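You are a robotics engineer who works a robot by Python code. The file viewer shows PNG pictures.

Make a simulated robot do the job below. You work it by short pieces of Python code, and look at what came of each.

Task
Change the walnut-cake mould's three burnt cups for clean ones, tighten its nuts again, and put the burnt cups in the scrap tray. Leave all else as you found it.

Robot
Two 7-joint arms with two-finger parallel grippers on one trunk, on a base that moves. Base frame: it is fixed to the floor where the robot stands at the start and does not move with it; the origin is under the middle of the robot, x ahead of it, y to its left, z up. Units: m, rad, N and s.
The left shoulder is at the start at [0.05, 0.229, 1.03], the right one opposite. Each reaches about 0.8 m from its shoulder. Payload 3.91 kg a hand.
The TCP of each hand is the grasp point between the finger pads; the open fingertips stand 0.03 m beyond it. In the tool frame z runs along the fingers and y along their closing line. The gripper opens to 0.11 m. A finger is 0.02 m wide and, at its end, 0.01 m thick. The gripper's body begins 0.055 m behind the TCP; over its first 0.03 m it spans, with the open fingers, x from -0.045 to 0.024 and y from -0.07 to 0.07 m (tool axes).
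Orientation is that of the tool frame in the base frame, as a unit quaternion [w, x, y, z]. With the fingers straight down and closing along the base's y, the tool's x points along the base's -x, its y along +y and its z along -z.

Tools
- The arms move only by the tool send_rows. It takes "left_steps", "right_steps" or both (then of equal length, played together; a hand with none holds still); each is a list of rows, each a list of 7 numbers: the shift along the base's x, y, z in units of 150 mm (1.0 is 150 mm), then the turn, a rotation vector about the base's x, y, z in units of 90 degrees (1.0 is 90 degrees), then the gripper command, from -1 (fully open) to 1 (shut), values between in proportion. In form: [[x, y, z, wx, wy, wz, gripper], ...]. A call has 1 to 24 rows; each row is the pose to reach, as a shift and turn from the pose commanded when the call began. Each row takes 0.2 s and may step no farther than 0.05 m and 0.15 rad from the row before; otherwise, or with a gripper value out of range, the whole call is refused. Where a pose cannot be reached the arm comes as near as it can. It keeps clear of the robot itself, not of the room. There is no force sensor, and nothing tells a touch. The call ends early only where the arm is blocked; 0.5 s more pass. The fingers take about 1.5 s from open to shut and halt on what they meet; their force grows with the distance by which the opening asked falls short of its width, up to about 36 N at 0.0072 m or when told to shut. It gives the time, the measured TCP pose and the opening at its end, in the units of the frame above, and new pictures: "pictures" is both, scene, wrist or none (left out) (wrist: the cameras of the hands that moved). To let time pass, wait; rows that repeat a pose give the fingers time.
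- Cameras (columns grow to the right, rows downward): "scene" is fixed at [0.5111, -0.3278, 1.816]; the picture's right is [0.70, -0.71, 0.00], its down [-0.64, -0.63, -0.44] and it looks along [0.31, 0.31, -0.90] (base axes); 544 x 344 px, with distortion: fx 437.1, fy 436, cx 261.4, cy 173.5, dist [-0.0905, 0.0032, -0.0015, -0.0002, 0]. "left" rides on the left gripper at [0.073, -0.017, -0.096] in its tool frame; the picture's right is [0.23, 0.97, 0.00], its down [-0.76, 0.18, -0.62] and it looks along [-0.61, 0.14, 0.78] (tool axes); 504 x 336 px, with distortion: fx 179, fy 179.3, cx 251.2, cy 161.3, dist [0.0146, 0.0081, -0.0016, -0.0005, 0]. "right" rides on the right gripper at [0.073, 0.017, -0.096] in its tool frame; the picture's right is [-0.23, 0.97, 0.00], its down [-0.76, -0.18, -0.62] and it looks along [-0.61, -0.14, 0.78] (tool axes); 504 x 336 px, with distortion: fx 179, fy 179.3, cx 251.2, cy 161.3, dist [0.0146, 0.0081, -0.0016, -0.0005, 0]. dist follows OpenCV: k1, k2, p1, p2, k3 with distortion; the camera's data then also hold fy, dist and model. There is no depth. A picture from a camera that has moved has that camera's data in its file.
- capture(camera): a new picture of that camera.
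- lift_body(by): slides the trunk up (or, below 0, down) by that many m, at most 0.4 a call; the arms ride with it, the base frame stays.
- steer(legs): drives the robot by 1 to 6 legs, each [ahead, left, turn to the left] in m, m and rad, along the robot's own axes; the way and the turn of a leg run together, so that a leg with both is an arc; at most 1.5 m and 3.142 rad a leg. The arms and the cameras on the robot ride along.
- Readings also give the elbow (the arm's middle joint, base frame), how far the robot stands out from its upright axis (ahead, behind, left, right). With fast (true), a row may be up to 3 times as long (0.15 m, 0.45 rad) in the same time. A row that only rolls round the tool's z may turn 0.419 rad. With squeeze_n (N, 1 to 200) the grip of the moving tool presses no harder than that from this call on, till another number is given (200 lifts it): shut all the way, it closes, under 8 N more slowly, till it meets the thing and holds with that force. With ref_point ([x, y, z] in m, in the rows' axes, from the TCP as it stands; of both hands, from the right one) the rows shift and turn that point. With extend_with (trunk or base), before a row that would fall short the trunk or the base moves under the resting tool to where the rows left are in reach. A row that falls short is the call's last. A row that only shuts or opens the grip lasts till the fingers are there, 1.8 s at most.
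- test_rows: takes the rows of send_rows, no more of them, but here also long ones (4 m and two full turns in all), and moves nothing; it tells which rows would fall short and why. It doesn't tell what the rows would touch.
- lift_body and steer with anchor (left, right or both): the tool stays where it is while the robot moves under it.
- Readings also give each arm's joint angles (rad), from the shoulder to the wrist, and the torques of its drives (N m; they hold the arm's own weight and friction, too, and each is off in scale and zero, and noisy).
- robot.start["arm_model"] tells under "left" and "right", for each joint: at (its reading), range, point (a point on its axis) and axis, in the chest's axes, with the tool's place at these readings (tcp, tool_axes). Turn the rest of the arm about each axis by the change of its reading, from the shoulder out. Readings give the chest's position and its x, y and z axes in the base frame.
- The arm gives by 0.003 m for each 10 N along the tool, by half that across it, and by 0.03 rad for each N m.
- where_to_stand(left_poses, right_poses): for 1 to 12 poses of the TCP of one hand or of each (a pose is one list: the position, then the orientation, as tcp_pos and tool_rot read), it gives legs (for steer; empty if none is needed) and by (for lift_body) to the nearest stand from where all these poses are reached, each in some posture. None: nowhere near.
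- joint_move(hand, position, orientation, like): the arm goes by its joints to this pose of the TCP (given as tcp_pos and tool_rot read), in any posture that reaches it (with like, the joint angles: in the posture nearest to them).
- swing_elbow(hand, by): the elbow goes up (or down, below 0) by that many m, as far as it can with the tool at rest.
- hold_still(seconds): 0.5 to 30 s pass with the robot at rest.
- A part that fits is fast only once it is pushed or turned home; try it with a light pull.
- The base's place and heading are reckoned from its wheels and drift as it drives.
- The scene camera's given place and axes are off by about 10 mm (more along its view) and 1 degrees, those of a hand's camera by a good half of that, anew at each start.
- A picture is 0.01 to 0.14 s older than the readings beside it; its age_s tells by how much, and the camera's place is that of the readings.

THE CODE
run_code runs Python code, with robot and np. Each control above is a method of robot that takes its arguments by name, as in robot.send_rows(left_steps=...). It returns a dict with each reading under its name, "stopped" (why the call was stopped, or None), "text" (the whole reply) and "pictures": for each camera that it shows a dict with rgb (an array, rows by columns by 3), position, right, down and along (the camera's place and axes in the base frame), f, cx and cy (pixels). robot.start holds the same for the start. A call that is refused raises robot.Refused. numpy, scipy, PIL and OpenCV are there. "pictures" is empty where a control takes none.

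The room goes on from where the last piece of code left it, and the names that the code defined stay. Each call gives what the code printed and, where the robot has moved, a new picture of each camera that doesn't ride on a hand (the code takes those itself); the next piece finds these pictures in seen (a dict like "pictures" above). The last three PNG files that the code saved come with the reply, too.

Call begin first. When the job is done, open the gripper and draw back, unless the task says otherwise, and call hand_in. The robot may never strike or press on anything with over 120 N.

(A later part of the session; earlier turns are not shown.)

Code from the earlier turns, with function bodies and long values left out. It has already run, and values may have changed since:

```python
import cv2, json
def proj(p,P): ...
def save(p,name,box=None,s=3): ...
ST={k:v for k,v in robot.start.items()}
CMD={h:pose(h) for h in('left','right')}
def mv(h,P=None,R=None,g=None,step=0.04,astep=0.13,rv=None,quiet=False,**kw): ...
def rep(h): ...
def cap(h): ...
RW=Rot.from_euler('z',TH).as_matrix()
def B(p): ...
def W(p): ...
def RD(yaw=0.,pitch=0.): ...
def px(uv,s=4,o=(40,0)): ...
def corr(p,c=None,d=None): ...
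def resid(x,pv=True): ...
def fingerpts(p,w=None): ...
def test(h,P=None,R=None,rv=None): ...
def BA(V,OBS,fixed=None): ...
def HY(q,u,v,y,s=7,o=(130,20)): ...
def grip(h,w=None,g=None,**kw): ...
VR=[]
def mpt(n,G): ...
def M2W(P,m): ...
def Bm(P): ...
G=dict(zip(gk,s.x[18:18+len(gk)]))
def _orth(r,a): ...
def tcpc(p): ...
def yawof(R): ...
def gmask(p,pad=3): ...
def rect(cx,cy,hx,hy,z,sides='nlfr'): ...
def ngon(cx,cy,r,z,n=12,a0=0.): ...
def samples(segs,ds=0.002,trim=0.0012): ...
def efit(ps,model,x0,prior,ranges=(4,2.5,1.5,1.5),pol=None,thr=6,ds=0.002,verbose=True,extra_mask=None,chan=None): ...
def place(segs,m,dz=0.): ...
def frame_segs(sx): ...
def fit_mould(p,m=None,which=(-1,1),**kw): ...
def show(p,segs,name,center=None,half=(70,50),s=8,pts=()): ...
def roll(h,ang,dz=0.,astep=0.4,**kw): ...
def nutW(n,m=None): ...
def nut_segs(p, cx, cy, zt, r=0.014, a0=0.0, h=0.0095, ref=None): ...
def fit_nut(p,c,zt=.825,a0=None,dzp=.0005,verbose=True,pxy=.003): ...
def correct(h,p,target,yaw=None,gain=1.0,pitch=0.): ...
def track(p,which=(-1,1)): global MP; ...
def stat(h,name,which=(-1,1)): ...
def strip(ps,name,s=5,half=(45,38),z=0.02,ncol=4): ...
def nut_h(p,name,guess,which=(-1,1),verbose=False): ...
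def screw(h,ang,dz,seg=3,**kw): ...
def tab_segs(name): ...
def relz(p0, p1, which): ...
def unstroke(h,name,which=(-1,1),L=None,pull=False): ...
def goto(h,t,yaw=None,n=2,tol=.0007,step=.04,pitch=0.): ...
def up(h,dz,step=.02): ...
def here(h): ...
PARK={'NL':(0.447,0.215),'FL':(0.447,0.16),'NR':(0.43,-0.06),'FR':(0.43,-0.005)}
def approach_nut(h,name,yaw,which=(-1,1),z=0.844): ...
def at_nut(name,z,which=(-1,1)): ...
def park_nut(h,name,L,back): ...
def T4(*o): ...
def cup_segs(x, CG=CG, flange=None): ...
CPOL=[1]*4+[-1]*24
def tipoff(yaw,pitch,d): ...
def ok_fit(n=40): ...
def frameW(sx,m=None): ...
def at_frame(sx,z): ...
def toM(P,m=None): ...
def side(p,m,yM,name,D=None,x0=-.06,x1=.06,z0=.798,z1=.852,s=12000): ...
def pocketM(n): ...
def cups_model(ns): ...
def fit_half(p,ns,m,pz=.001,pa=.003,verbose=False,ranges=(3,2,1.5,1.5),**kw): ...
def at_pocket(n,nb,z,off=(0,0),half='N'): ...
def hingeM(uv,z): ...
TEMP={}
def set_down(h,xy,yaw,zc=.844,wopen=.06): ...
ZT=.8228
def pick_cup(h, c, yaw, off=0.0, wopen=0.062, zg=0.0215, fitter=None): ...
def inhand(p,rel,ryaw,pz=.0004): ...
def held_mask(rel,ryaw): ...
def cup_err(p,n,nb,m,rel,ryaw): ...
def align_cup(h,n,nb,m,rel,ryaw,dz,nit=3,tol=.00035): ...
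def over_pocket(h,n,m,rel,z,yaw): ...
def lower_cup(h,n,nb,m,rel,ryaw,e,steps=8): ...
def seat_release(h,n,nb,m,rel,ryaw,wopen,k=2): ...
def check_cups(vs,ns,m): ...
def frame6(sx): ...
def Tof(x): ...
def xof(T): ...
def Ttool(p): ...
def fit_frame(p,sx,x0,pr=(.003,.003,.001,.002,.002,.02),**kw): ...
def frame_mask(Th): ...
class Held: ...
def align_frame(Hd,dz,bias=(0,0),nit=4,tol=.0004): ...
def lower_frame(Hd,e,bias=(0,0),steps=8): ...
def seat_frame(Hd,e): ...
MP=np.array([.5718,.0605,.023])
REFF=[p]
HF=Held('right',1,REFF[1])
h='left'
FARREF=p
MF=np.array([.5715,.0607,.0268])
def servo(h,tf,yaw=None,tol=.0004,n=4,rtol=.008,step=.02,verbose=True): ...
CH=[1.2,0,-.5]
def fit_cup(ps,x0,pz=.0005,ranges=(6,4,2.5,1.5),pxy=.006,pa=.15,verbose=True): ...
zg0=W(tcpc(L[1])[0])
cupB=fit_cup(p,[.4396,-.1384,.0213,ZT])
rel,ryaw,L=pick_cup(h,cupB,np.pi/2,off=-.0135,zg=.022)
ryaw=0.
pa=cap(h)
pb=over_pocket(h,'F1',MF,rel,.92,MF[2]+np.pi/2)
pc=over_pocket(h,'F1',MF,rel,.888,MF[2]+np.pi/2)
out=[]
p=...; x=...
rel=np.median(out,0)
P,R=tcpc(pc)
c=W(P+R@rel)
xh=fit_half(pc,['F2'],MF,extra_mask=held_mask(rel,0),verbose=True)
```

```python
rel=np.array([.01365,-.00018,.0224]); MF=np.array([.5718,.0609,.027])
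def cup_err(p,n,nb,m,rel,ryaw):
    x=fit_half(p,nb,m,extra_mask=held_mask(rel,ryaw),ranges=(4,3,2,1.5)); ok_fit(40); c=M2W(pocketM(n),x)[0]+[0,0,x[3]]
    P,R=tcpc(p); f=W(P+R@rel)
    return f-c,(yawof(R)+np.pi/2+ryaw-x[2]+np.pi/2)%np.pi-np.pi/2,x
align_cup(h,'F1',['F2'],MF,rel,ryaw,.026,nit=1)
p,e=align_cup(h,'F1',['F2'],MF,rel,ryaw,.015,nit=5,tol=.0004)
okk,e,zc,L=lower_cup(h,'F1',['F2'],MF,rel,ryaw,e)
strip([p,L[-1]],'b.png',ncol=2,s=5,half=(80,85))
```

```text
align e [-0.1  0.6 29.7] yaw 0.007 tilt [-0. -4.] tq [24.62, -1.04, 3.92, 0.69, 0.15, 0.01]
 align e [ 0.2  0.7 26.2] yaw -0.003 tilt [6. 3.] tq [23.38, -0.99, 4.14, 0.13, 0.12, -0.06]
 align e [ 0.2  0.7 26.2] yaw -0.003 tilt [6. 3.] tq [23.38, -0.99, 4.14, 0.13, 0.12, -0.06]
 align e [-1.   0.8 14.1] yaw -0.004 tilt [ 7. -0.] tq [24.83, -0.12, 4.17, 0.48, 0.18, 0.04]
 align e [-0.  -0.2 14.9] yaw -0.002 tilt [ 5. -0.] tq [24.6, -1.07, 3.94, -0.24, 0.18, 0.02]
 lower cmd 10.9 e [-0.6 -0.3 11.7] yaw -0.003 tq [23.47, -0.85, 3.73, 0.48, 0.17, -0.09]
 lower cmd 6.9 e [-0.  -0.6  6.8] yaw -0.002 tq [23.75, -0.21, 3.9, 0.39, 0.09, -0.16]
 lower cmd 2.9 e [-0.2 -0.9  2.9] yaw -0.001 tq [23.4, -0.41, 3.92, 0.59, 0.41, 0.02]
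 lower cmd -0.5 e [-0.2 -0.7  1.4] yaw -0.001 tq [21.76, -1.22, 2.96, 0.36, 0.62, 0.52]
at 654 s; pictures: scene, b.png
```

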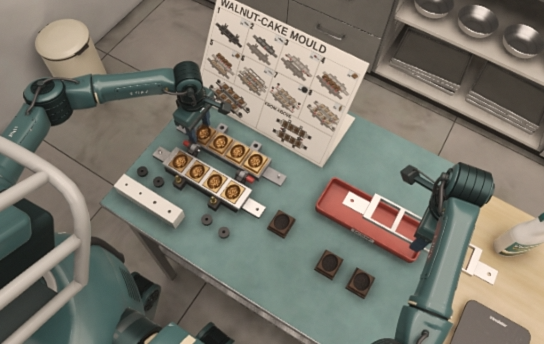

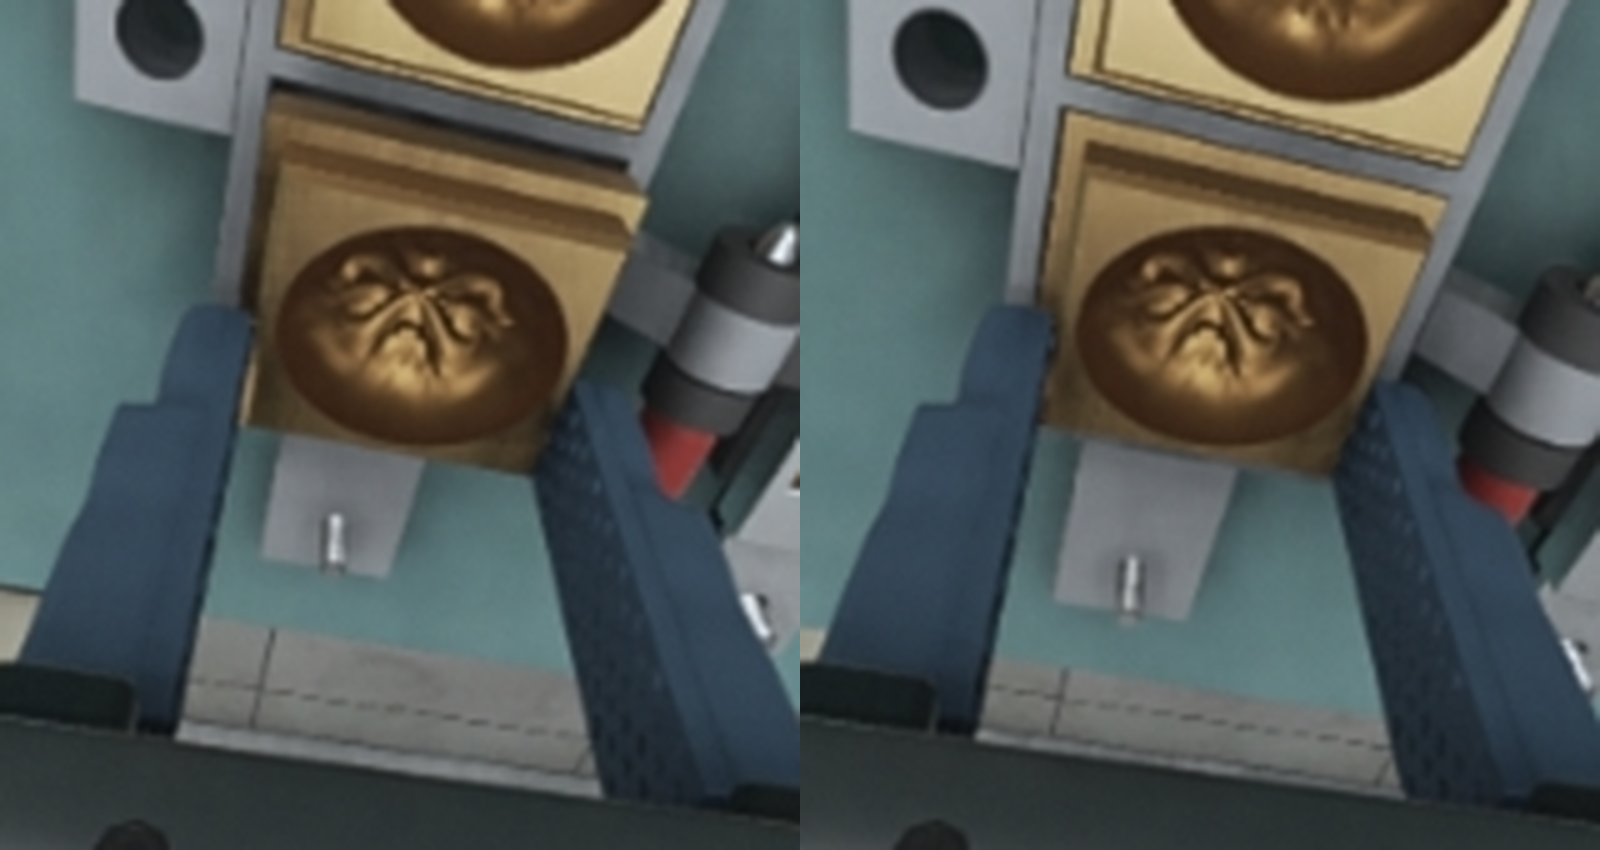

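```python
mv(h,CMD[h][0]+RW@[0,.0008,0],quiet=True)
p=seat_release(h,'F1',['F2'],MF,rel,ryaw,.055,k=2)
up(h,.03); grip(h,.11)
v1=goto(h,[.60,.07,.96],yaw=MF[2]+np.pi/2,n=0)
for p in (FARREF,v1):
    xf=fit_half(p,['F2','F3','F4'],MF,pa=.02); xn=fit_frame(p,-1,np.r_[frameW(-1),0,0,MP[2]],pr=(.003,.003,.001,.001,.001,.02))
    print('far-near',((M2W([G['hx'],0,0],xf)[0][:2]-xn[:2])*1000).round(1),round(xf[2]-xn[5],4))
roll(h,3.14,astep=.38,quiet=True)
v2=goto(h,[.61,.11,.96],yaw=MF[2]+1.5*np.pi,n=0)
check_cups([v1,v2],['F1','F2','F3','F4'],MF)
save(np.vstack([v1['rgb'][:200,100:400],v2['rgb'][:200,100:400]]),'a.png',s=3)
roll(h,-3.14,astep=.38,quiet=True)
goto(h,[.45,.40,1.0],yaw=0,n=0);
```

```text
seat [-0.2 -0.7  1.4] [18.92, -1.17, 2.76, 0.23, 0.56, 0.26]
 seat [-0.1 -0.8  1.3] [16.84, -1.1, 1.52, 0.43, 0.59, 0.24]
seated err [-0.1 -0.4  0.3] -0.006 [113.     0.19   0.91]
far-near [103.5   2.8] 0.0069
far-near [104.    2.3] 0.006
F1 [ 0.5  0.5 -0.7] 0.003 [2.41e+02 2.30e-01 8.50e-01]
F2 [ 0.8  0.6 -1. ] -0.0 [2.43e+02 1.90e-01 1.00e+00]
F3 [ 0.9  0.2 -1.4] 0.0 [2.42e+02 2.30e-01 9.30e-01]
F4 [ 0.9  0.2 -1.4] -0.001 [1.73e+02 1.40e-01 9.60e-01]
at 669 s; pictures: scene, a.png
```

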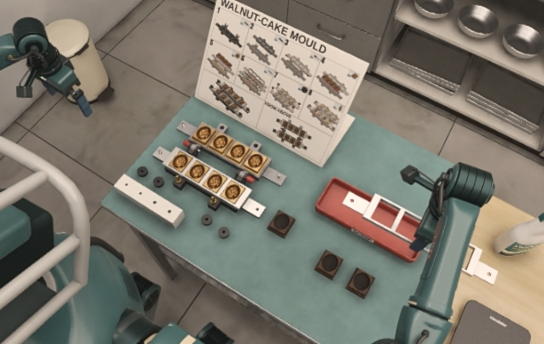

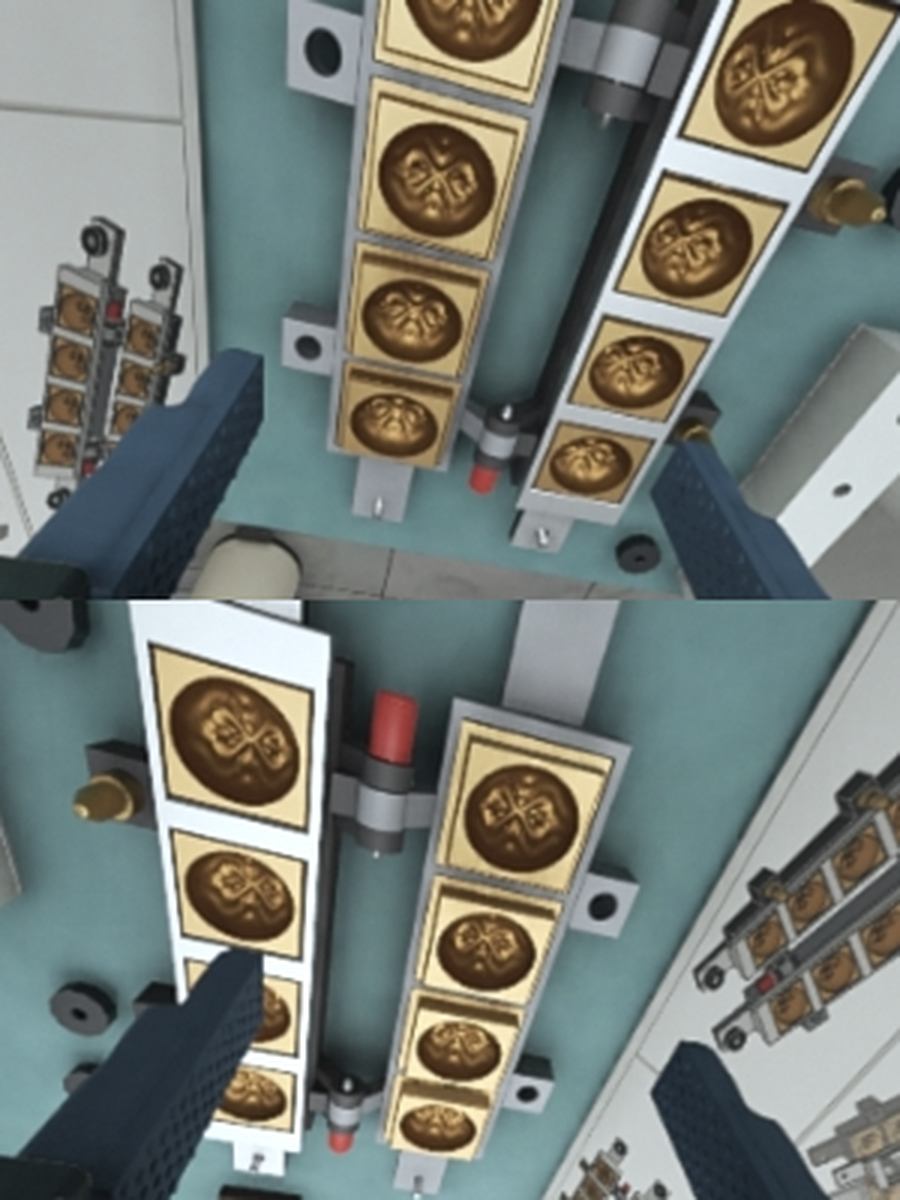

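```python
h='right'; print(HF.slip(cap(h)))
Ttgt=HF.seat@np.linalg.inv(HF.Th); print(Ttgt[:3,3])
yF=.0279-np.pi/2
p=goto(h,[Ttgt[0,3]-.005,Ttgt[1,3],.97],yaw=yF,n=0,step=.025)
p=goto(h,[Ttgt[0,3],Ttgt[1,3],.91],yaw=yF,n=0,step=.02)
e,r,q=HF.err(p); print((e*1000).round(1),(r*1000).round(1),np.round(q,2),HF.slip(p))
bias=(.0004,-.0004)
align_frame(HF,.03,bias,nit=1)
p,e=align_frame(HF,.021,bias,nit=5)
okk,e,zc,L=lower_frame(HF,e,bias)
save(np.hstack([REFF[1]['rgb'][:220,130:380],L[-1]['rgb'][:220,130:380]]),'a.png',s=3.4)
```

```text
(array([-0.1,  0. , -0.3,  1.5,  0.9, -1.8]), array([245.  ,   0.27,   0.76]))
[0.62304721 0.06314093 0.85439286]
[ 0.8  0.4 58. ] [  6.8 -13.9   6.1] [2.62e+02 9.00e-02 9.10e-01] (array([ 0.1,  0.2,  0.2,  6.6,  1.2, -1.9]), array([254.  ,   0.34,   0.77]))
 align e [ 0.4  0.8 58. ] r [  6.7 -13.9   6.2] [2.62e+02 8.00e-02 9.10e-01] tq [16.96, -1.87, 4.22, 1.26, 0.18, 0.35]
 align e [ 0.6  3.1 31.1] r [-6.7 -5.3  8.6] [2.35e+02 8.00e-02 9.10e-01] tq [16.73, -2.29, 2.78, 1.55, 0.16, 0.28]
 align e [-0.5  1.5 28.7] r [-2.7  5.3  4.5] [2.42e+02 8.00e-02 9.00e-01] tq [16.73, -2.29, 2.78, 1.55, 0.16, 0.28]
 align e [-0.9 -1.  20. ] r [-6.8 13.5 -0. ] [2.21e+02 1.00e-01 9.20e-01] tq [15.98, -2.12, 2.93, 1.07, 0.2, 0.26]
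 align e [ 1.  -0.3 21.5] r [ 4.2 -5.  -3.5] [2.27e+02 9.00e-02 8.90e-01] tq [16.15, -2.26, 3.87, 1.55, 0.25, 0.26]
 align e [-0.3  0.2 21.1] r [ 4.  -5.9 -2.8] [2.26e+02 9.00e-02 8.90e-01] tq [15.83, -1.92, 3.24, 1.02, 0.16, 0.25]
 lower cmd 17.1 e [ 0.6  0.5 16.6] r [ 3.7 -4.4 -1.6] tq [16.18, -2.85, 3.0, 0.67, 0.15, 0.23] slip [ 0.   0.2 -0.2  0.2  5.6 -0.7]
 lower cmd 13.1 e [ 0.1 -0.3 11. ] r [ 0.9  1.  -0.4] tq [15.96, -2.83, 3.61, 1.27, 0.32, 0.28] slip [ 0.1  0.2 -0.1  1.5  7.  -1.1]
 lower cmd 9.1 e [-0.5  0.1  8.7] r [-0.7 -0.2  0.6] tq [15.15, -3.09, 3.18, 1.24, 0.47, 0.41] slip [ 0.1  0.4  0.1  2.8  5.9 -1.7]
 lower cmd 5.1 e [2.3 2.6 7.7] r [ -0.7 -15.2   0.9] tq [16.0, -3.05, 2.85, 1.01, 0.26, 0.21] slip [ 0.2 -0.  -0.   2.7 15.8 -1.6]
 lower cmd 1.1 e [0.7 0.7 0.3] r [ 0.6  0.7 -0.1] tq [14.32, -2.69, 2.7, 1.05, 0.17, 0.15] slip [ 0.1 -0.1 -0.1 -2.5 10.5 -0.6]
 lower cmd -0.5 e [0.6 0.7 0.2] r [ 0.5 -0.7  0.2] tq [12.89, -3.21, 1.94, 0.56, 0.09, -0.02] slip [ 0.1 -0.1 -0.1 -3.3  9.6 -0.4]
at 683 s; pictures: scene, a.png
```

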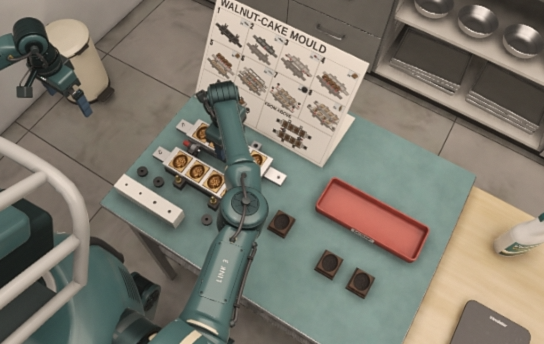

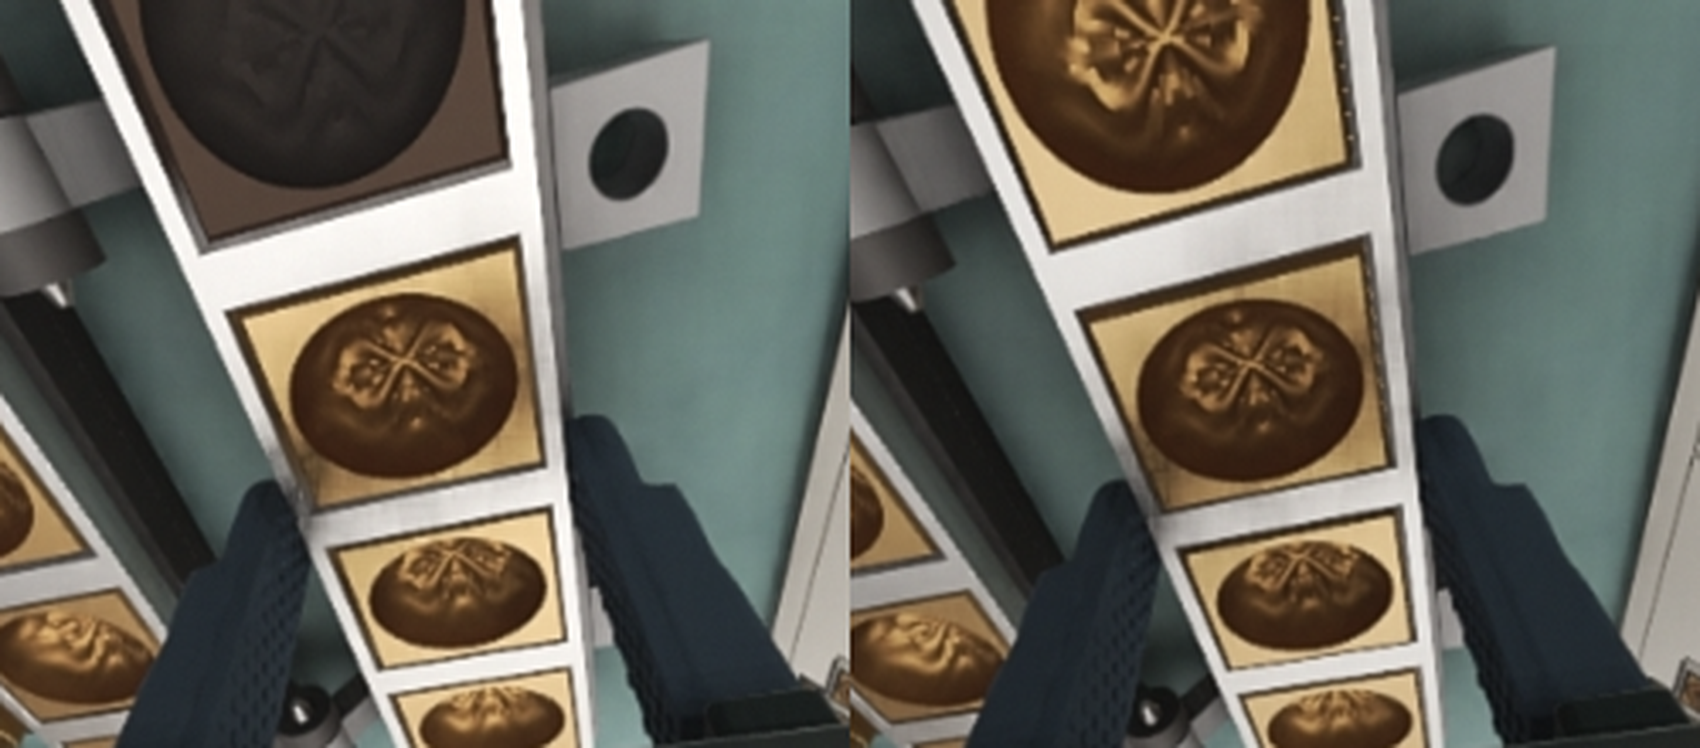

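```python
mv(h,CMD[h][0]+RW@[0,0,.0025],quiet=True)
mv(h,CMD[h][0]+RW@[-.0004,-.0008,0],quiet=True); p=cap(h); e,r,q=HF.err(p); print((e*1000).round(1),(r*1000).round(1),ST[h+'_joint torques'][:6])
e[:2]=0; seat_frame(HF,e)
grip(h,.11)
v1=goto(h,[.57,.10,.97],yaw=-1.55,n=0)
roll(h,-3.14,astep=.38,quiet=True)
v2=goto(h,[.57,.0,.97],yaw=-4.69,n=0)
for sx in(-1,1): print(fit_frame([v1,v2],sx,np.r_[frameW(sx),0,0,MP[2]],pr=(.003,.003,.002,.02,.02,.02)).round(4),np.round(efit.q,2))
v3=goto(h,[.575,-.10,.92],yaw=-4.71,pitch=.8,n=1)
save(v3,'a.png',box=(100,0,400,150),s=5)
save(VR[5],'b.png',box=(100,0,400,150),s=5)
```

```text
[ 0.4 -0.7  0. ] [0.5 2.9 0.8] [16.92, -2.41, 3.24, 0.3, 0.06, 0.43]
 seat [ 0.3 -0.8  0.2] [ 0.6 -0.5  0.5] [15.82, -2.63, 2.75, 0.61, 0.06, 0.63]
 seat [-0.1 -1.   0.2] [ 0.6 -1.1  1. ] [13.6, -1.31, 2.67, 1.32, 0.27, 0.67]
[ 0.5185  0.0578  0.8332 -0.0078  0.019   0.0295] [8.57e+02 4.20e-01 7.00e-01]
[ 0.621   0.0596  0.833  -0.0084 -0.0159  0.028 ] [8.37e+02 3.00e-01 7.90e-01]
at 697 s; pictures: scene, a.png, b.png
```

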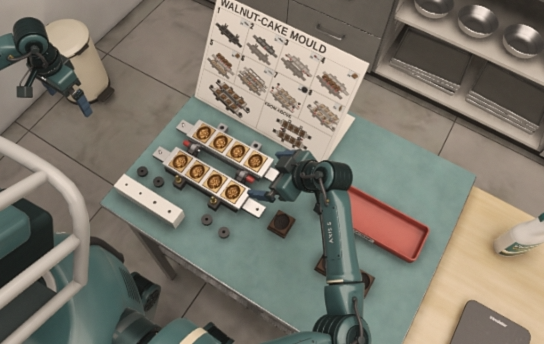

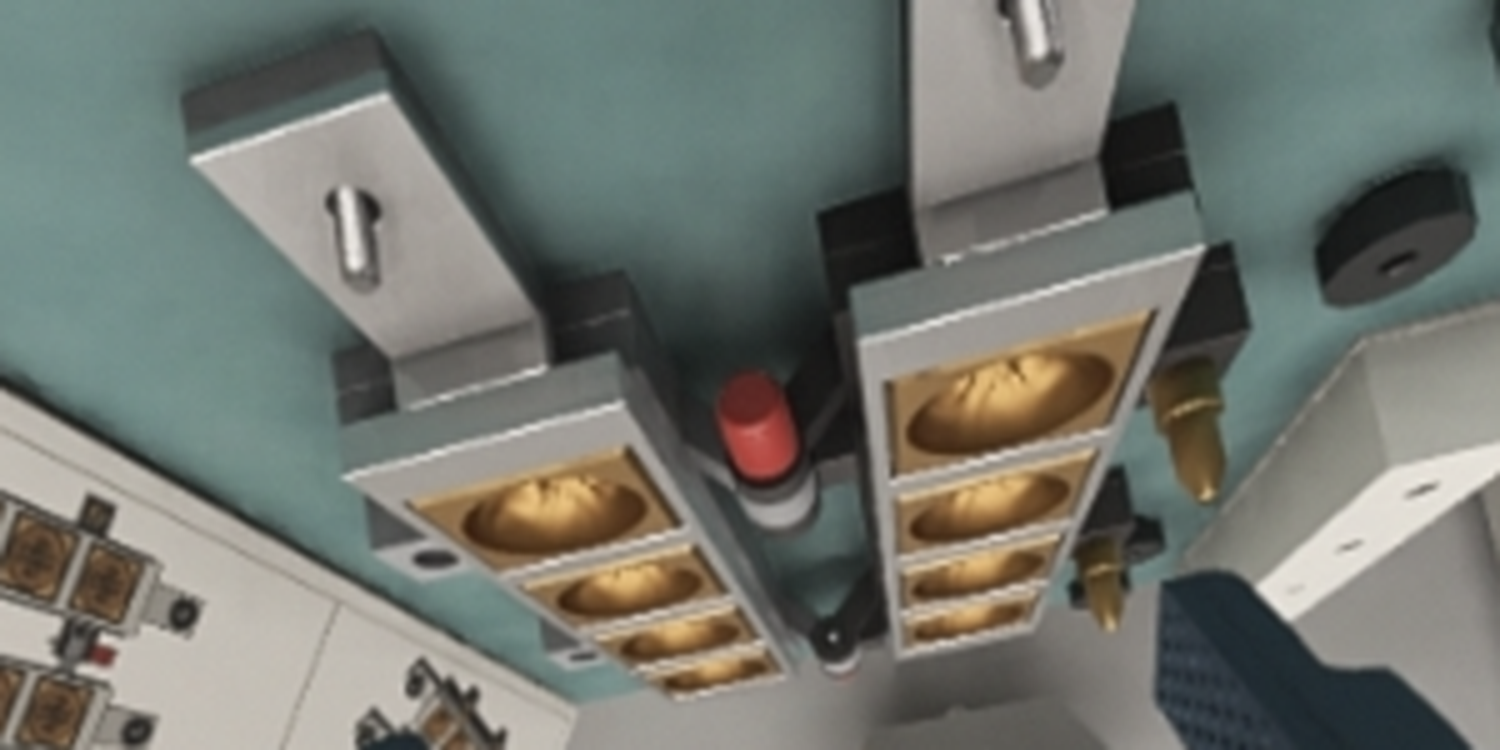

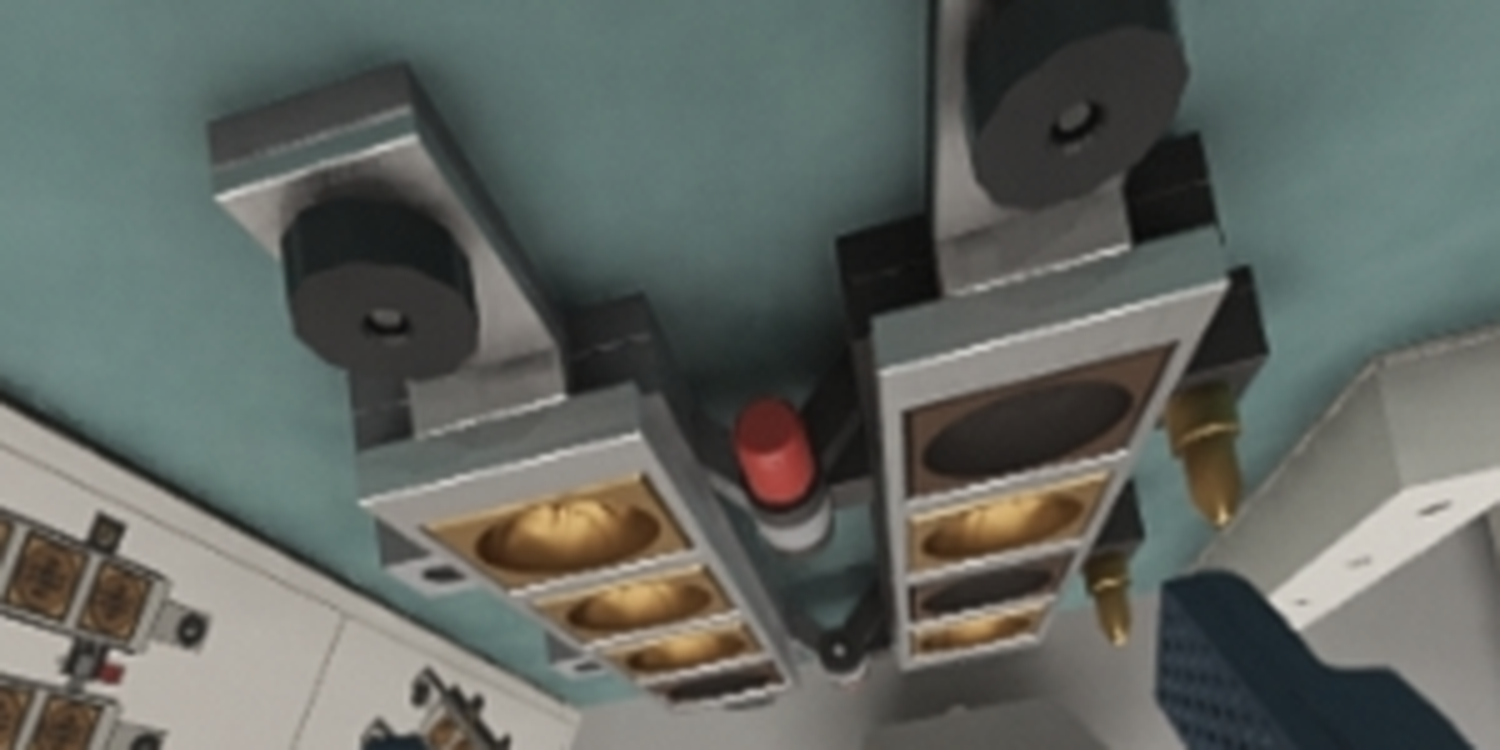

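```python
for p in (v1,v2):
    for sx in(-1,1): print(fit_frame(p,sx,np.r_[frameW(sx),0,0,MP[2]],pr=(.003,.003,.001,.001,.001,.02),ranges=(5,3,2,1.5)).round(4),np.round(efit.q,2))
goto(h,[.56,-.12,.97],yaw=-4.71,pitch=0,n=0)
roll(h,4.71,astep=.38,quiet=True)
t1=goto(h,[.585,-.085,.93],yaw=0.0,n=0)
def half_pose(p,sx,m,**kw):
    s,pol=frame_segs(sx)
    return efit(p,lambda x:place(s,x[:3],x[3]),list(m[:3])+[0],kw.pop('pr',[.003,.003,.02,.001]),pol=pol,ds=.003,verbose=False,**kw)
HP={}
for sx in(-1,1): HP[sx]=half_pose(t1,sx,MP,ranges=(6,4,2.5,1.5)); print(HP[sx].round(4),np.round(efit.q,2))
def stud_view(p,name,m,fn):
    sx=-1 if name[0]=='N' else 1; n=nutW(name,m)+[0,0,m[3]]
    segs=np.r_[place(frame_segs(sx)[0],m[:3],m[3]),ngon(n[0],n[1],.002,n[2],12),ngon(n[0],n[1],.00375,G['ztab']+m[3],12)]
    return show(p,segs,fn,center=n,half=(35,35),s=12)
b1=stud_view(t1,'NR',HP[-1],'a.png'); b2=stud_view(t1,'FR',HP[1],'b.png')
```

```text
[ 0.5178  0.0576  0.8327 -0.0011  0.0597  0.0225] [4.26e+02 1.50e-01 9.10e-01]
[ 0.6201  0.0597  0.8343  0.0056 -0.0356  0.0284] [4.05e+02 1.80e-01 8.40e-01]
[ 0.5193  0.058   0.8328 -0.009   0.036   0.0234] [4.3e+02 1.7e-01 9.3e-01]
[ 0.6215  0.0598  0.8321 -0.0039 -0.0302  0.0266] [4.32e+02 1.60e-01 9.70e-01]
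[ 5.719e-01  5.950e-02  2.090e-02 -1.000e-04] [168.     0.2    0.93]
[5.70e-01 5.85e-02 2.73e-02 3.00e-04] [3.26e+02 2.40e-01 9.30e-01]
at 703 s; pictures: scene, a.png, b.png
```

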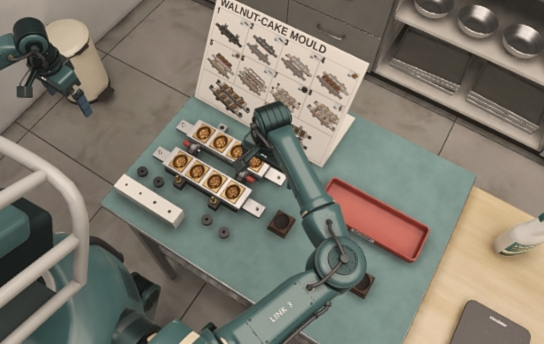

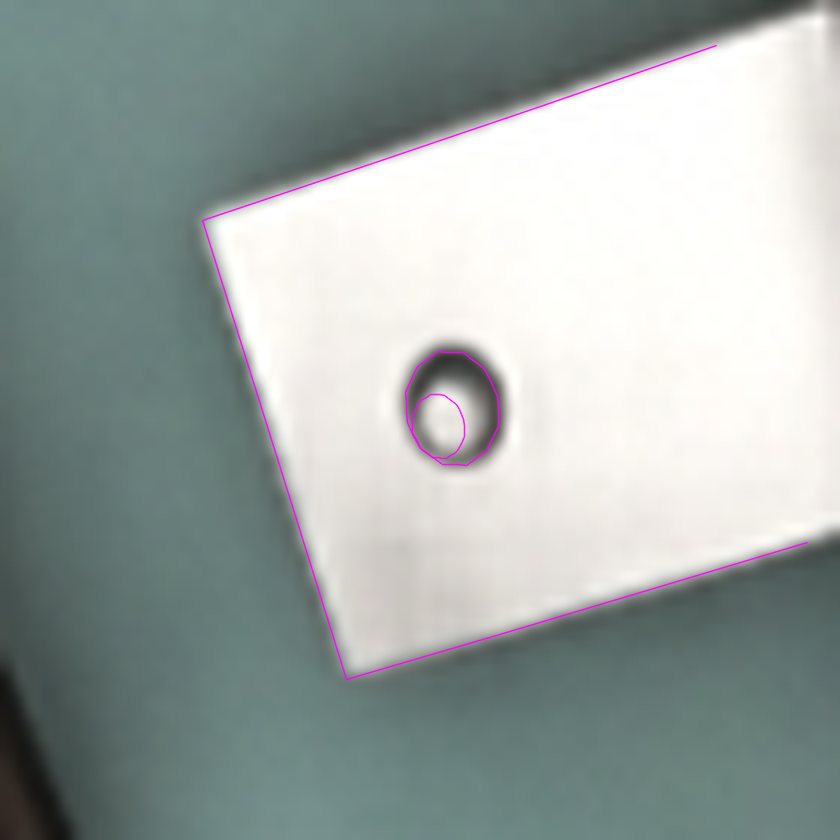

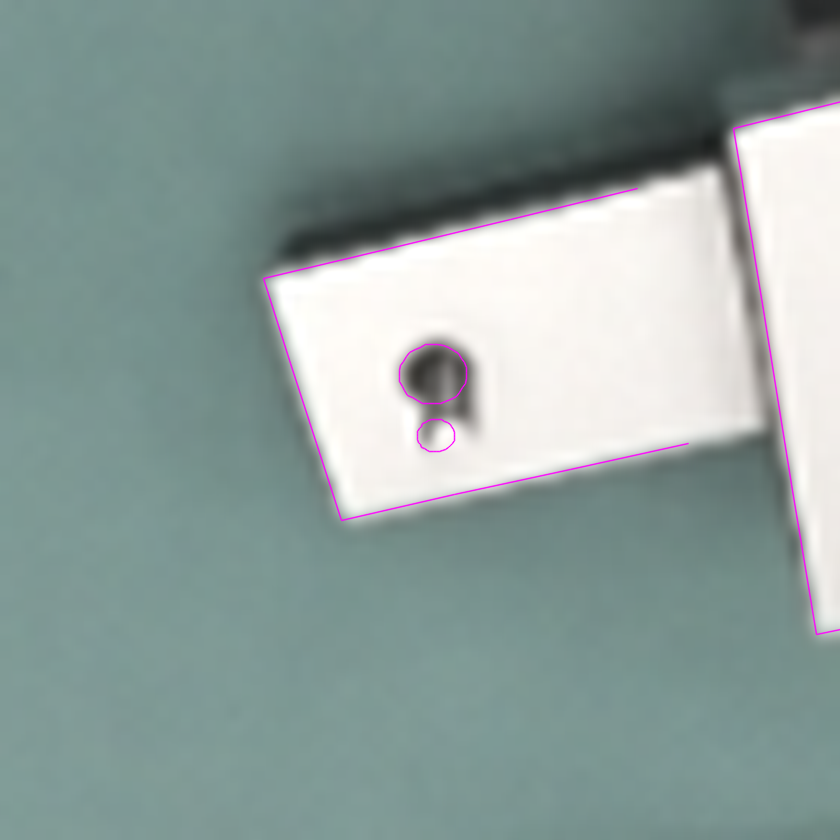

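```python
for p in (VR[2],VR[4]):
    for sx in(-1,1): print('old',fit_frame(p,sx,np.r_[frameW(sx),0,0,MP[2]],pr=(.003,.003,.001,.001,.001,.02),ranges=(5,3,2,1.5)).round(4),np.round(efit.q,2))
MP=HP[1][:3].copy()
grip(h,.072); c=frameW(1)
goto(h,[c[0],c[1],.93],yaw=MP[2]-np.pi/2,n=0)
goto(h,[c[0],c[1],.885],yaw=MP[2]-np.pi/2,n=0)
p=servo(h,at_frame(1,.875),yaw=MP[2]-np.pi/2,n=2,tol=.0006,verbose=False)
up(h,-.021,step=.008)
p=servo(h,at_frame(1,.8535),yaw=MP[2]-np.pi/2,n=3,tol=.0005)
grip(h,g=1.0); rep(h); p0=cap(h)
def lug_and_frame(p):
    xf=half_pose(p,1,MP,ranges=(4,3,2,1.5)); q1=efit.q
    c=M2W(mpt('lugL',G),xf)[0]
    xl=efit(p,lambda x:ngon(x[0],x[1],x[3],x[2],16),[c[0],c[1],c[2]+xf[3],.005],[.003,.003,.00002,.002],pol=-1,ds=.001,verbose=False)
    return ((c[:2]-xl[:2])*1000).round(2),np.round(q1,2),np.round(efit.q,2)
print('orig',lug_and_frame(REFF[0]),lug_and_frame(REFF[1])); print('now',lug_and_frame(p0))
```

```text
old [5.201e-01 6.070e-02 8.330e-01 1.000e-04 3.790e-02 2.130e-02] [2.47e+02 1.20e-01 9.30e-01]
old [ 6.232e-01  6.380e-02  8.354e-01  2.000e-04 -1.000e-04  2.250e-02] [1.9e+02 1.7e-01 8.9e-01]
old [ 5.209e-01  5.820e-02  8.356e-01 -1.010e-02  5.000e-04  2.170e-02] [4.3e+02 1.4e-01 9.6e-01]
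old [ 0.624   0.0609  0.8346 -0.0077 -0.0158  0.0178] [4.15e+02 1.40e-01 9.90e-01]
 servo 0 d [-1.  -0.8  0.9] rv [ 3.  0. -4.]
 servo 1 d [-0.9 -0.5  1. ] rv [ 4.  0. -4.]
 servo 2 d [ 0.6 -1.1  0.9] rv [ 2.  2. -4.]
 servo 3 d [ 0.1  0.5 -0.1] rv [ 3.  3. -3.]
right t 712.8 p [0.8859 0.1442 0.8546] err [-0.1  1.8 -1.4] rerr [ 0.    -0.009  0.003] w 0.0589 q [ 1.36 -0.2  -1.48  0.62 -1.8   1.48 -0.77] tq [14.39, -1.89, 2.81, 1.67, 0.45, 0.86, -0.08]
orig (array([0.73, 0.62]), array([2.86e+02, 2.50e-01, 8.30e-01]), array([16.  ,  0.05,  1.  ])) (array([0.03, 0.61]), array([2.58e+02, 2.30e-01, 8.00e-01]), array([16.  ,  0.04,  1.  ]))
now (array([-0.32, -0.54]), array([253.  ,   0.26,   0.72]), array([16.  ,  0.04,  1.  ]))
at 713 s; pictures: scene
```

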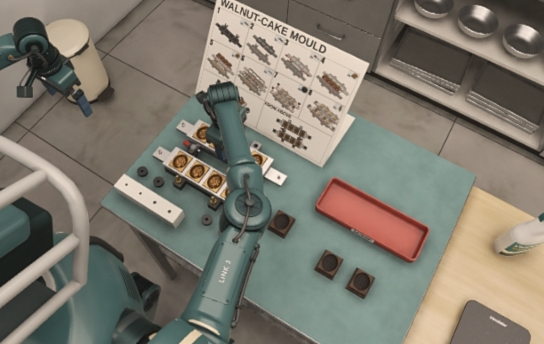

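```python
tgt=np.array([.45,.55])
up(h,.0018)
for i in range(6):
    p=cap(h); d,q1,q2=lug_and_frame(p); print(d,q1,ST[h+'_joint torques'][:6])
    if np.abs(d-tgt).max()<.35: break
    mv(h,CMD[h][0]+RW@np.r_[(tgt-d)*.0007,0],quiet=True)
up(h,-.0025); p=cap(h); print('down',lug_and_frame(p),ST[h+'_joint torques'][:6])
grip(h,.072); p=cap(h); print('released',lug_and_frame(p))
save(np.hstack([REFF[0]['rgb'][:220,130:380],p['rgb'][:220,130:380]]),'a.png',s=3.4)
```

```text
[-0.31 -0.55] [2.53e+02 2.50e-01 7.20e-01] [17.22, -1.94, 3.61, 1.1, 0.23, 1.19]
[-0.02  0.02] [258.     0.27   0.76] [16.51, -2.84, 3.37, 1.16, 0.23, 0.66]
[ 0.22 -0.82] [244.     0.26   0.75] [16.67, -2.97, 2.97, 0.86, 0.18, 0.49]
[0.68 0.31] [244.     0.25   0.79] [16.99, -2.96, 3.33, 1.38, 0.17, 0.24]
down (array([0.55, 0.64]), array([243.  ,   0.28,   0.83]), array([16.  ,  0.11,  1.  ])) [15.85, -3.38, 2.93, 1.2, 0.21, 0.4]
released (array([0.41, 0.79]), array([2.65e+02, 2.60e-01, 8.30e-01]), array([16.  ,  0.05,  1.  ]))
at 716 s; pictures: scene, a.png
```

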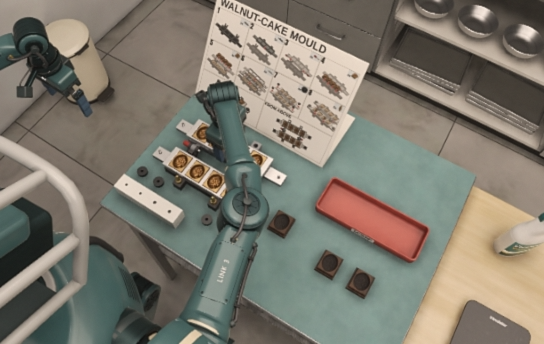

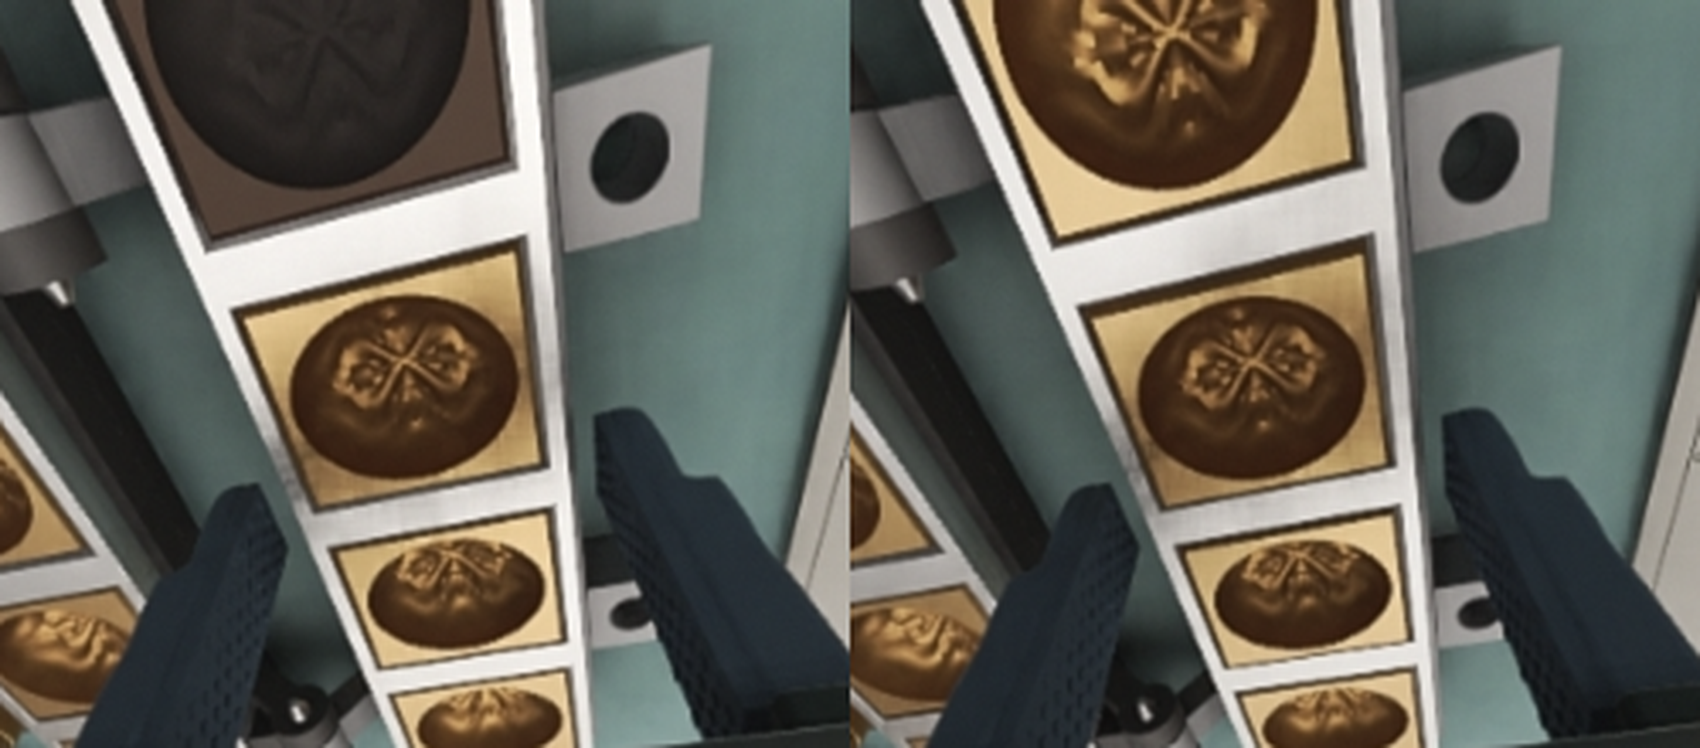

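```python
up(h,.02,step=.006); up(h,.06)
ZN=.8142
def pick_nut(h,name,yaw0):
    st={'c':np.array(PARK[name],float),'a':None}
    def fit(p):
        f=fit_nut(p,st['c'],zt=ZN,dzp=.0002,verbose=False); ok_fit(20); st['c']=f[:2]; st['a']=f[4]; return f
    def tf(z):
        def g(p): fit(p); return np.r_[st['c'],z]
        return g
    grip(h,.038)
    goto(h,np.r_[st['c'],.91],yaw=yaw0,n=0); p=goto(h,np.r_[st['c'],.865],yaw=yaw0,n=0); f=fit(p)
    y=f[4]+np.pi/12; y=yaw0+((y-yaw0+np.pi/12)%(np.pi/6)-np.pi/12); print('nut',f.round(4),'yaw',round(y,3))
    goto(h,np.r_[st['c'],.853],yaw=y,n=0,step=.01)
    servo(h,tf(.851),yaw=y,n=1,tol=.0008,verbose=False)
    up(h,-.0175,step=.006)
    p=servo(h,tf(.8335),n=3,tol=.0005)
    grip(h,g=1.0); rep(h); p1=cap(h); assert .024<ST[h+'_width']<.029
    up(h,.02,step=.006); p2=cap(h); up(h,.05)
    P,R=tcpc(p); rel=R.T@(B(np.r_[st['c'],ZN])-P); print('before grip',(rel*1000).round(1))
    out=[]
    for q in (p1,p2):
        P,R=tcpc(q); c=W(P+R@[rel[0],0,rel[2]]); f=fit_nut(q,c,zt=c[2],dzp=.0001,pxy=.001,verbose=False); out.append(R.T@(B(f[:3])-P)); print('in hand',(out[-1]*1000).round(1),np.round(efit.q,2))
    return np.array([np.mean([rel[0],out[0][0],out[1][0]]),-.0002,rel[2]]),[p,p1,p2]
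relN,L=pick_nut(h,'NR',0.)
strip(L,'a.png',ncol=3,s=5)
```

```text
nut [ 0.4271 -0.0585  0.8142  0.0138  0.1418] yaw -0.12
 servo 0 d [ 0.3 -0.7 -1.4] rv [-2.  2.  0.]
 servo 1 d [-0.3  0.4  0.4] rv [-3.  4.  0.]
right t 726.0 p [ 0.7237 -0.0167  0.8332] err [ 1.2  0.8 -1.4] rerr [ 0.004 -0.003  0.005] w 0.026 q [ 1.26  0.49 -1.6   1.96 -1.9   1.51 -1.54] tq [11.3, -1.49, 5.21, 1.93, 0.14, 0.37, -0.08]
before grip [ 0.4  0.3 18.9]
in hand [ 0.4 -0.3 18.9] [25.    0.09  1.  ]
in hand [ 0.4 -0.3 18.9] [25.    0.07  1.  ]
at 728 s; pictures: scene, a.png
```

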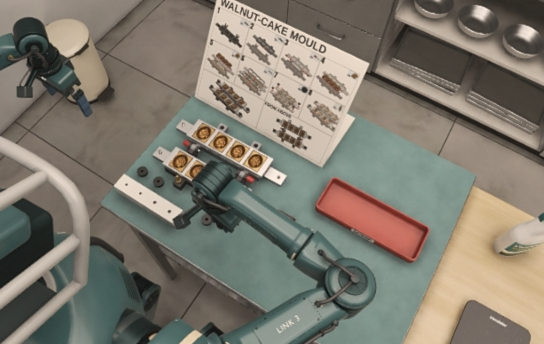

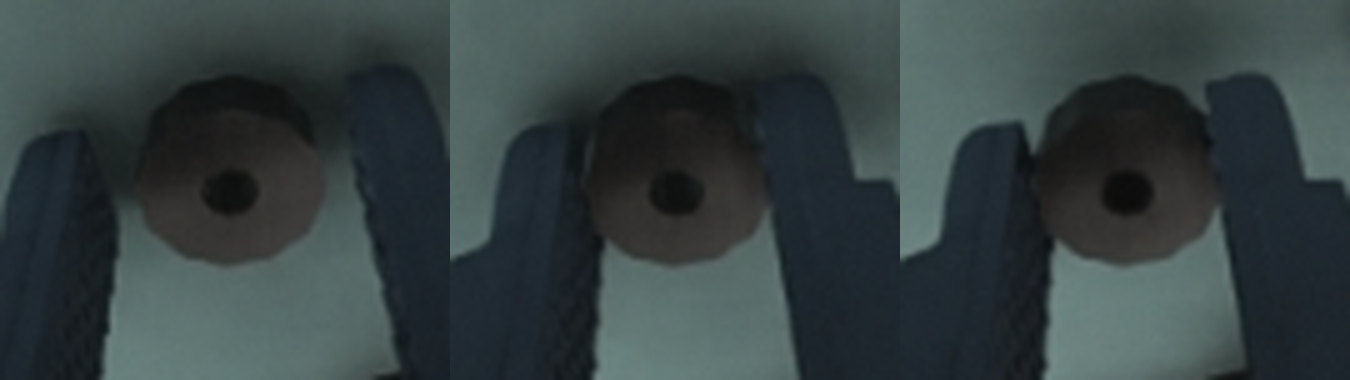

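```python
SOFF={'NR':(-.0002,.0002),'FR':(0,0),'NL':(0,.0002),'FL':(0,0)}
HP[1]=np.array([.5705,.0595,.0275,0]); HP[-1]=np.array([.5715,.0595,.0215,0])
def nut_mask(rel):
    def f(p):
        P,R=tcpc(p); m=np.zeros(p['rgb'].shape[:2],np.uint8)
        pts=[P+R@(rel+[.0145*np.cos(a),.0145*np.sin(a),z]) for a in np.arange(12)*np.pi/6 for z in(0,.0105)]
        cv2.fillConvexPoly(m,cv2.convexHull(proj(corr(p),pts).round().astype(np.int32)),1); return cv2.dilate(m,np.ones((3,3),np.uint8))>0
    return f
def end_segs(name):
    sx=-1 if name[0]=='N' else 1; sy=1 if name[1]=='L' else -1; e='l' if sy>0 else 'r'
    s=rect(0,sy*(G['ty']-.02-G['ny']),G['tw'],.02,G['ztab'],'nf'+e); pol=[1]*3
    s+=rect(0,sy*(G['fl']-.04-G['ny']),G['fw'],.04,G['zt'],'nf'+e); pol+=[1]*3
    s+=rect(0,sy*(1.5*G['pit']-G['ny']),G['wx'],G['wy'],G['zt']); pol+=[-1]*4
    return s,pol
SP={}
def stud(p,name,mask=None,ranges=(4,3,2,1.5)):
    sx=-1 if name[0]=='N' else 1
    if name not in SP: SP[name]=np.r_[nutW(name,HP[sx])[:2],HP[sx][2]]
    s,pol=end_segs(name); x0=np.r_[SP[name],0]
    x=efit(p,lambda x:place(s,x[:3],x[3]),x0,[.003,.003,.004,.001],pol=pol,ds=.0015,verbose=False,extra_mask=mask,ranges=ranges)
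    stud.q=efit.q
    if efit.q[0]>40 and efit.q[2]>.7: SP[name]=np.r_[.5*(x[:2]+x0[:2]),x0[2]]
    return np.array([x[0]+SOFF[name][0],x[1]+SOFF[name][1],x[3]]),x
def nut_err(p,name,rel):
    s,x=stud(p,name,nut_mask(rel)); P,R=tcpc(p); c=W(P+R@rel)
    if stud.q[0]<40 or stud.q[2]<.6: raise RuntimeError('poor stud fit %s'%(stud.q,))
    return c-s-[0,0,.825],x
def place_nut(h,name,rel,yaw):
    sx=-1 if name[0]=='N' else 1; n=nutW(name,HP[sx]); t=n[:2]-(RW.T@RD(yaw)@rel)[:2]
    goto(h,np.r_[t,.905],yaw=yaw,n=0,step=.03); p=goto(h,np.r_[t,.874],yaw=yaw,n=0,step=.015); L=[p]
    for dz,nit in((.02,1),(.0155,4)):
        for i in range(nit+1):
            p=cap(h); e,x=nut_err(p,name,rel); tilt=np.cross(tcpc(p)[1][:,2],[0,0,-1.])
            print(' align',(e*1000).round(1),'tilt',(tilt*1000).round(0)[:2],np.round(stud.q,2))
            if (np.abs(e[:2]).max()<.0004 and abs(e[2]-dz)<.0012) or i==nit: break
            d=np.r_[-e[:2],dz-e[2]]; mv(h,CMD[h][0]+RW@(d*np.where(np.abs(d)>.002,1,.7)),rv=tilt*.7*(np.abs(tilt).max()>.008),step=.006,quiet=True)
    L.append(p); zc=e[2]; print('  free tq',ST[h+'_joint torques'])
    while zc>.0045:
        dz=min(.0035,zc-.004); mv(h,CMD[h][0]+RW@np.r_[-.5*e[:2]*(np.abs(e[:2])>.0003),-dz],step=.002,quiet=True); zc-=dz
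        p=cap(h); e,x=nut_err(p,name,rel); print(' lower cmd %.1f'%(zc*1000),(e*1000).round(1),ST[h+'_joint torques'])
        if e[2]-zc>.003: print('blocked'); break
    L.append(p); return e,x,L
e,x,L=place_nut(h,'NR',relN,.546)
show(L[0],place(end_segs('NR')[0],*(lambda x:(x[:3],x[3]))(stud(L[0],'NR',nut_mask(relN))[1])),'b.png',center=nutW('NR'),half=(90,70),s=5)
strip(L,'a.png',ncol=3,s=5,half=(45,45))
```

```text
align [-0.4  0.7 29.3] tilt [-4.  2.] [1.86e+02 1.50e-01 9.20e-01]
 align [ 0.7  0.  21.4] tilt [-4.  1.] [1.83e+02 1.80e-01 9.40e-01]
 align [ 0.7  0.  21.4] tilt [-4.  1.] [1.83e+02 1.80e-01 9.50e-01]
 align [-0.6 -0.9 16.1] tilt [-3.  3.] [1.77e+02 1.50e-01 9.70e-01]
 align [-0.9 -0.2 15.7] tilt [-4. -0.] [1.71e+02 1.70e-01 9.60e-01]
 align [-0.2  0.3 15.5] tilt [-3.  1.] [1.72e+02 1.50e-01 9.50e-01]
  free tq [13.11, -1.75, 6.19, 0.94, 0.24, 0.32, -0.11]
 lower cmd 12.0 [-0.   0.9 13.1] [12.95, -1.03, 5.66, 1.22, 0.12, 0.32, -0.06]
 lower cmd 8.5 [ 0.7  0.5 11.8] [11.69, -1.39, 4.88, 0.84, -0.11, 0.06, -0.05]
blocked
at 734 s; pictures: scene, b.png, a.png
```

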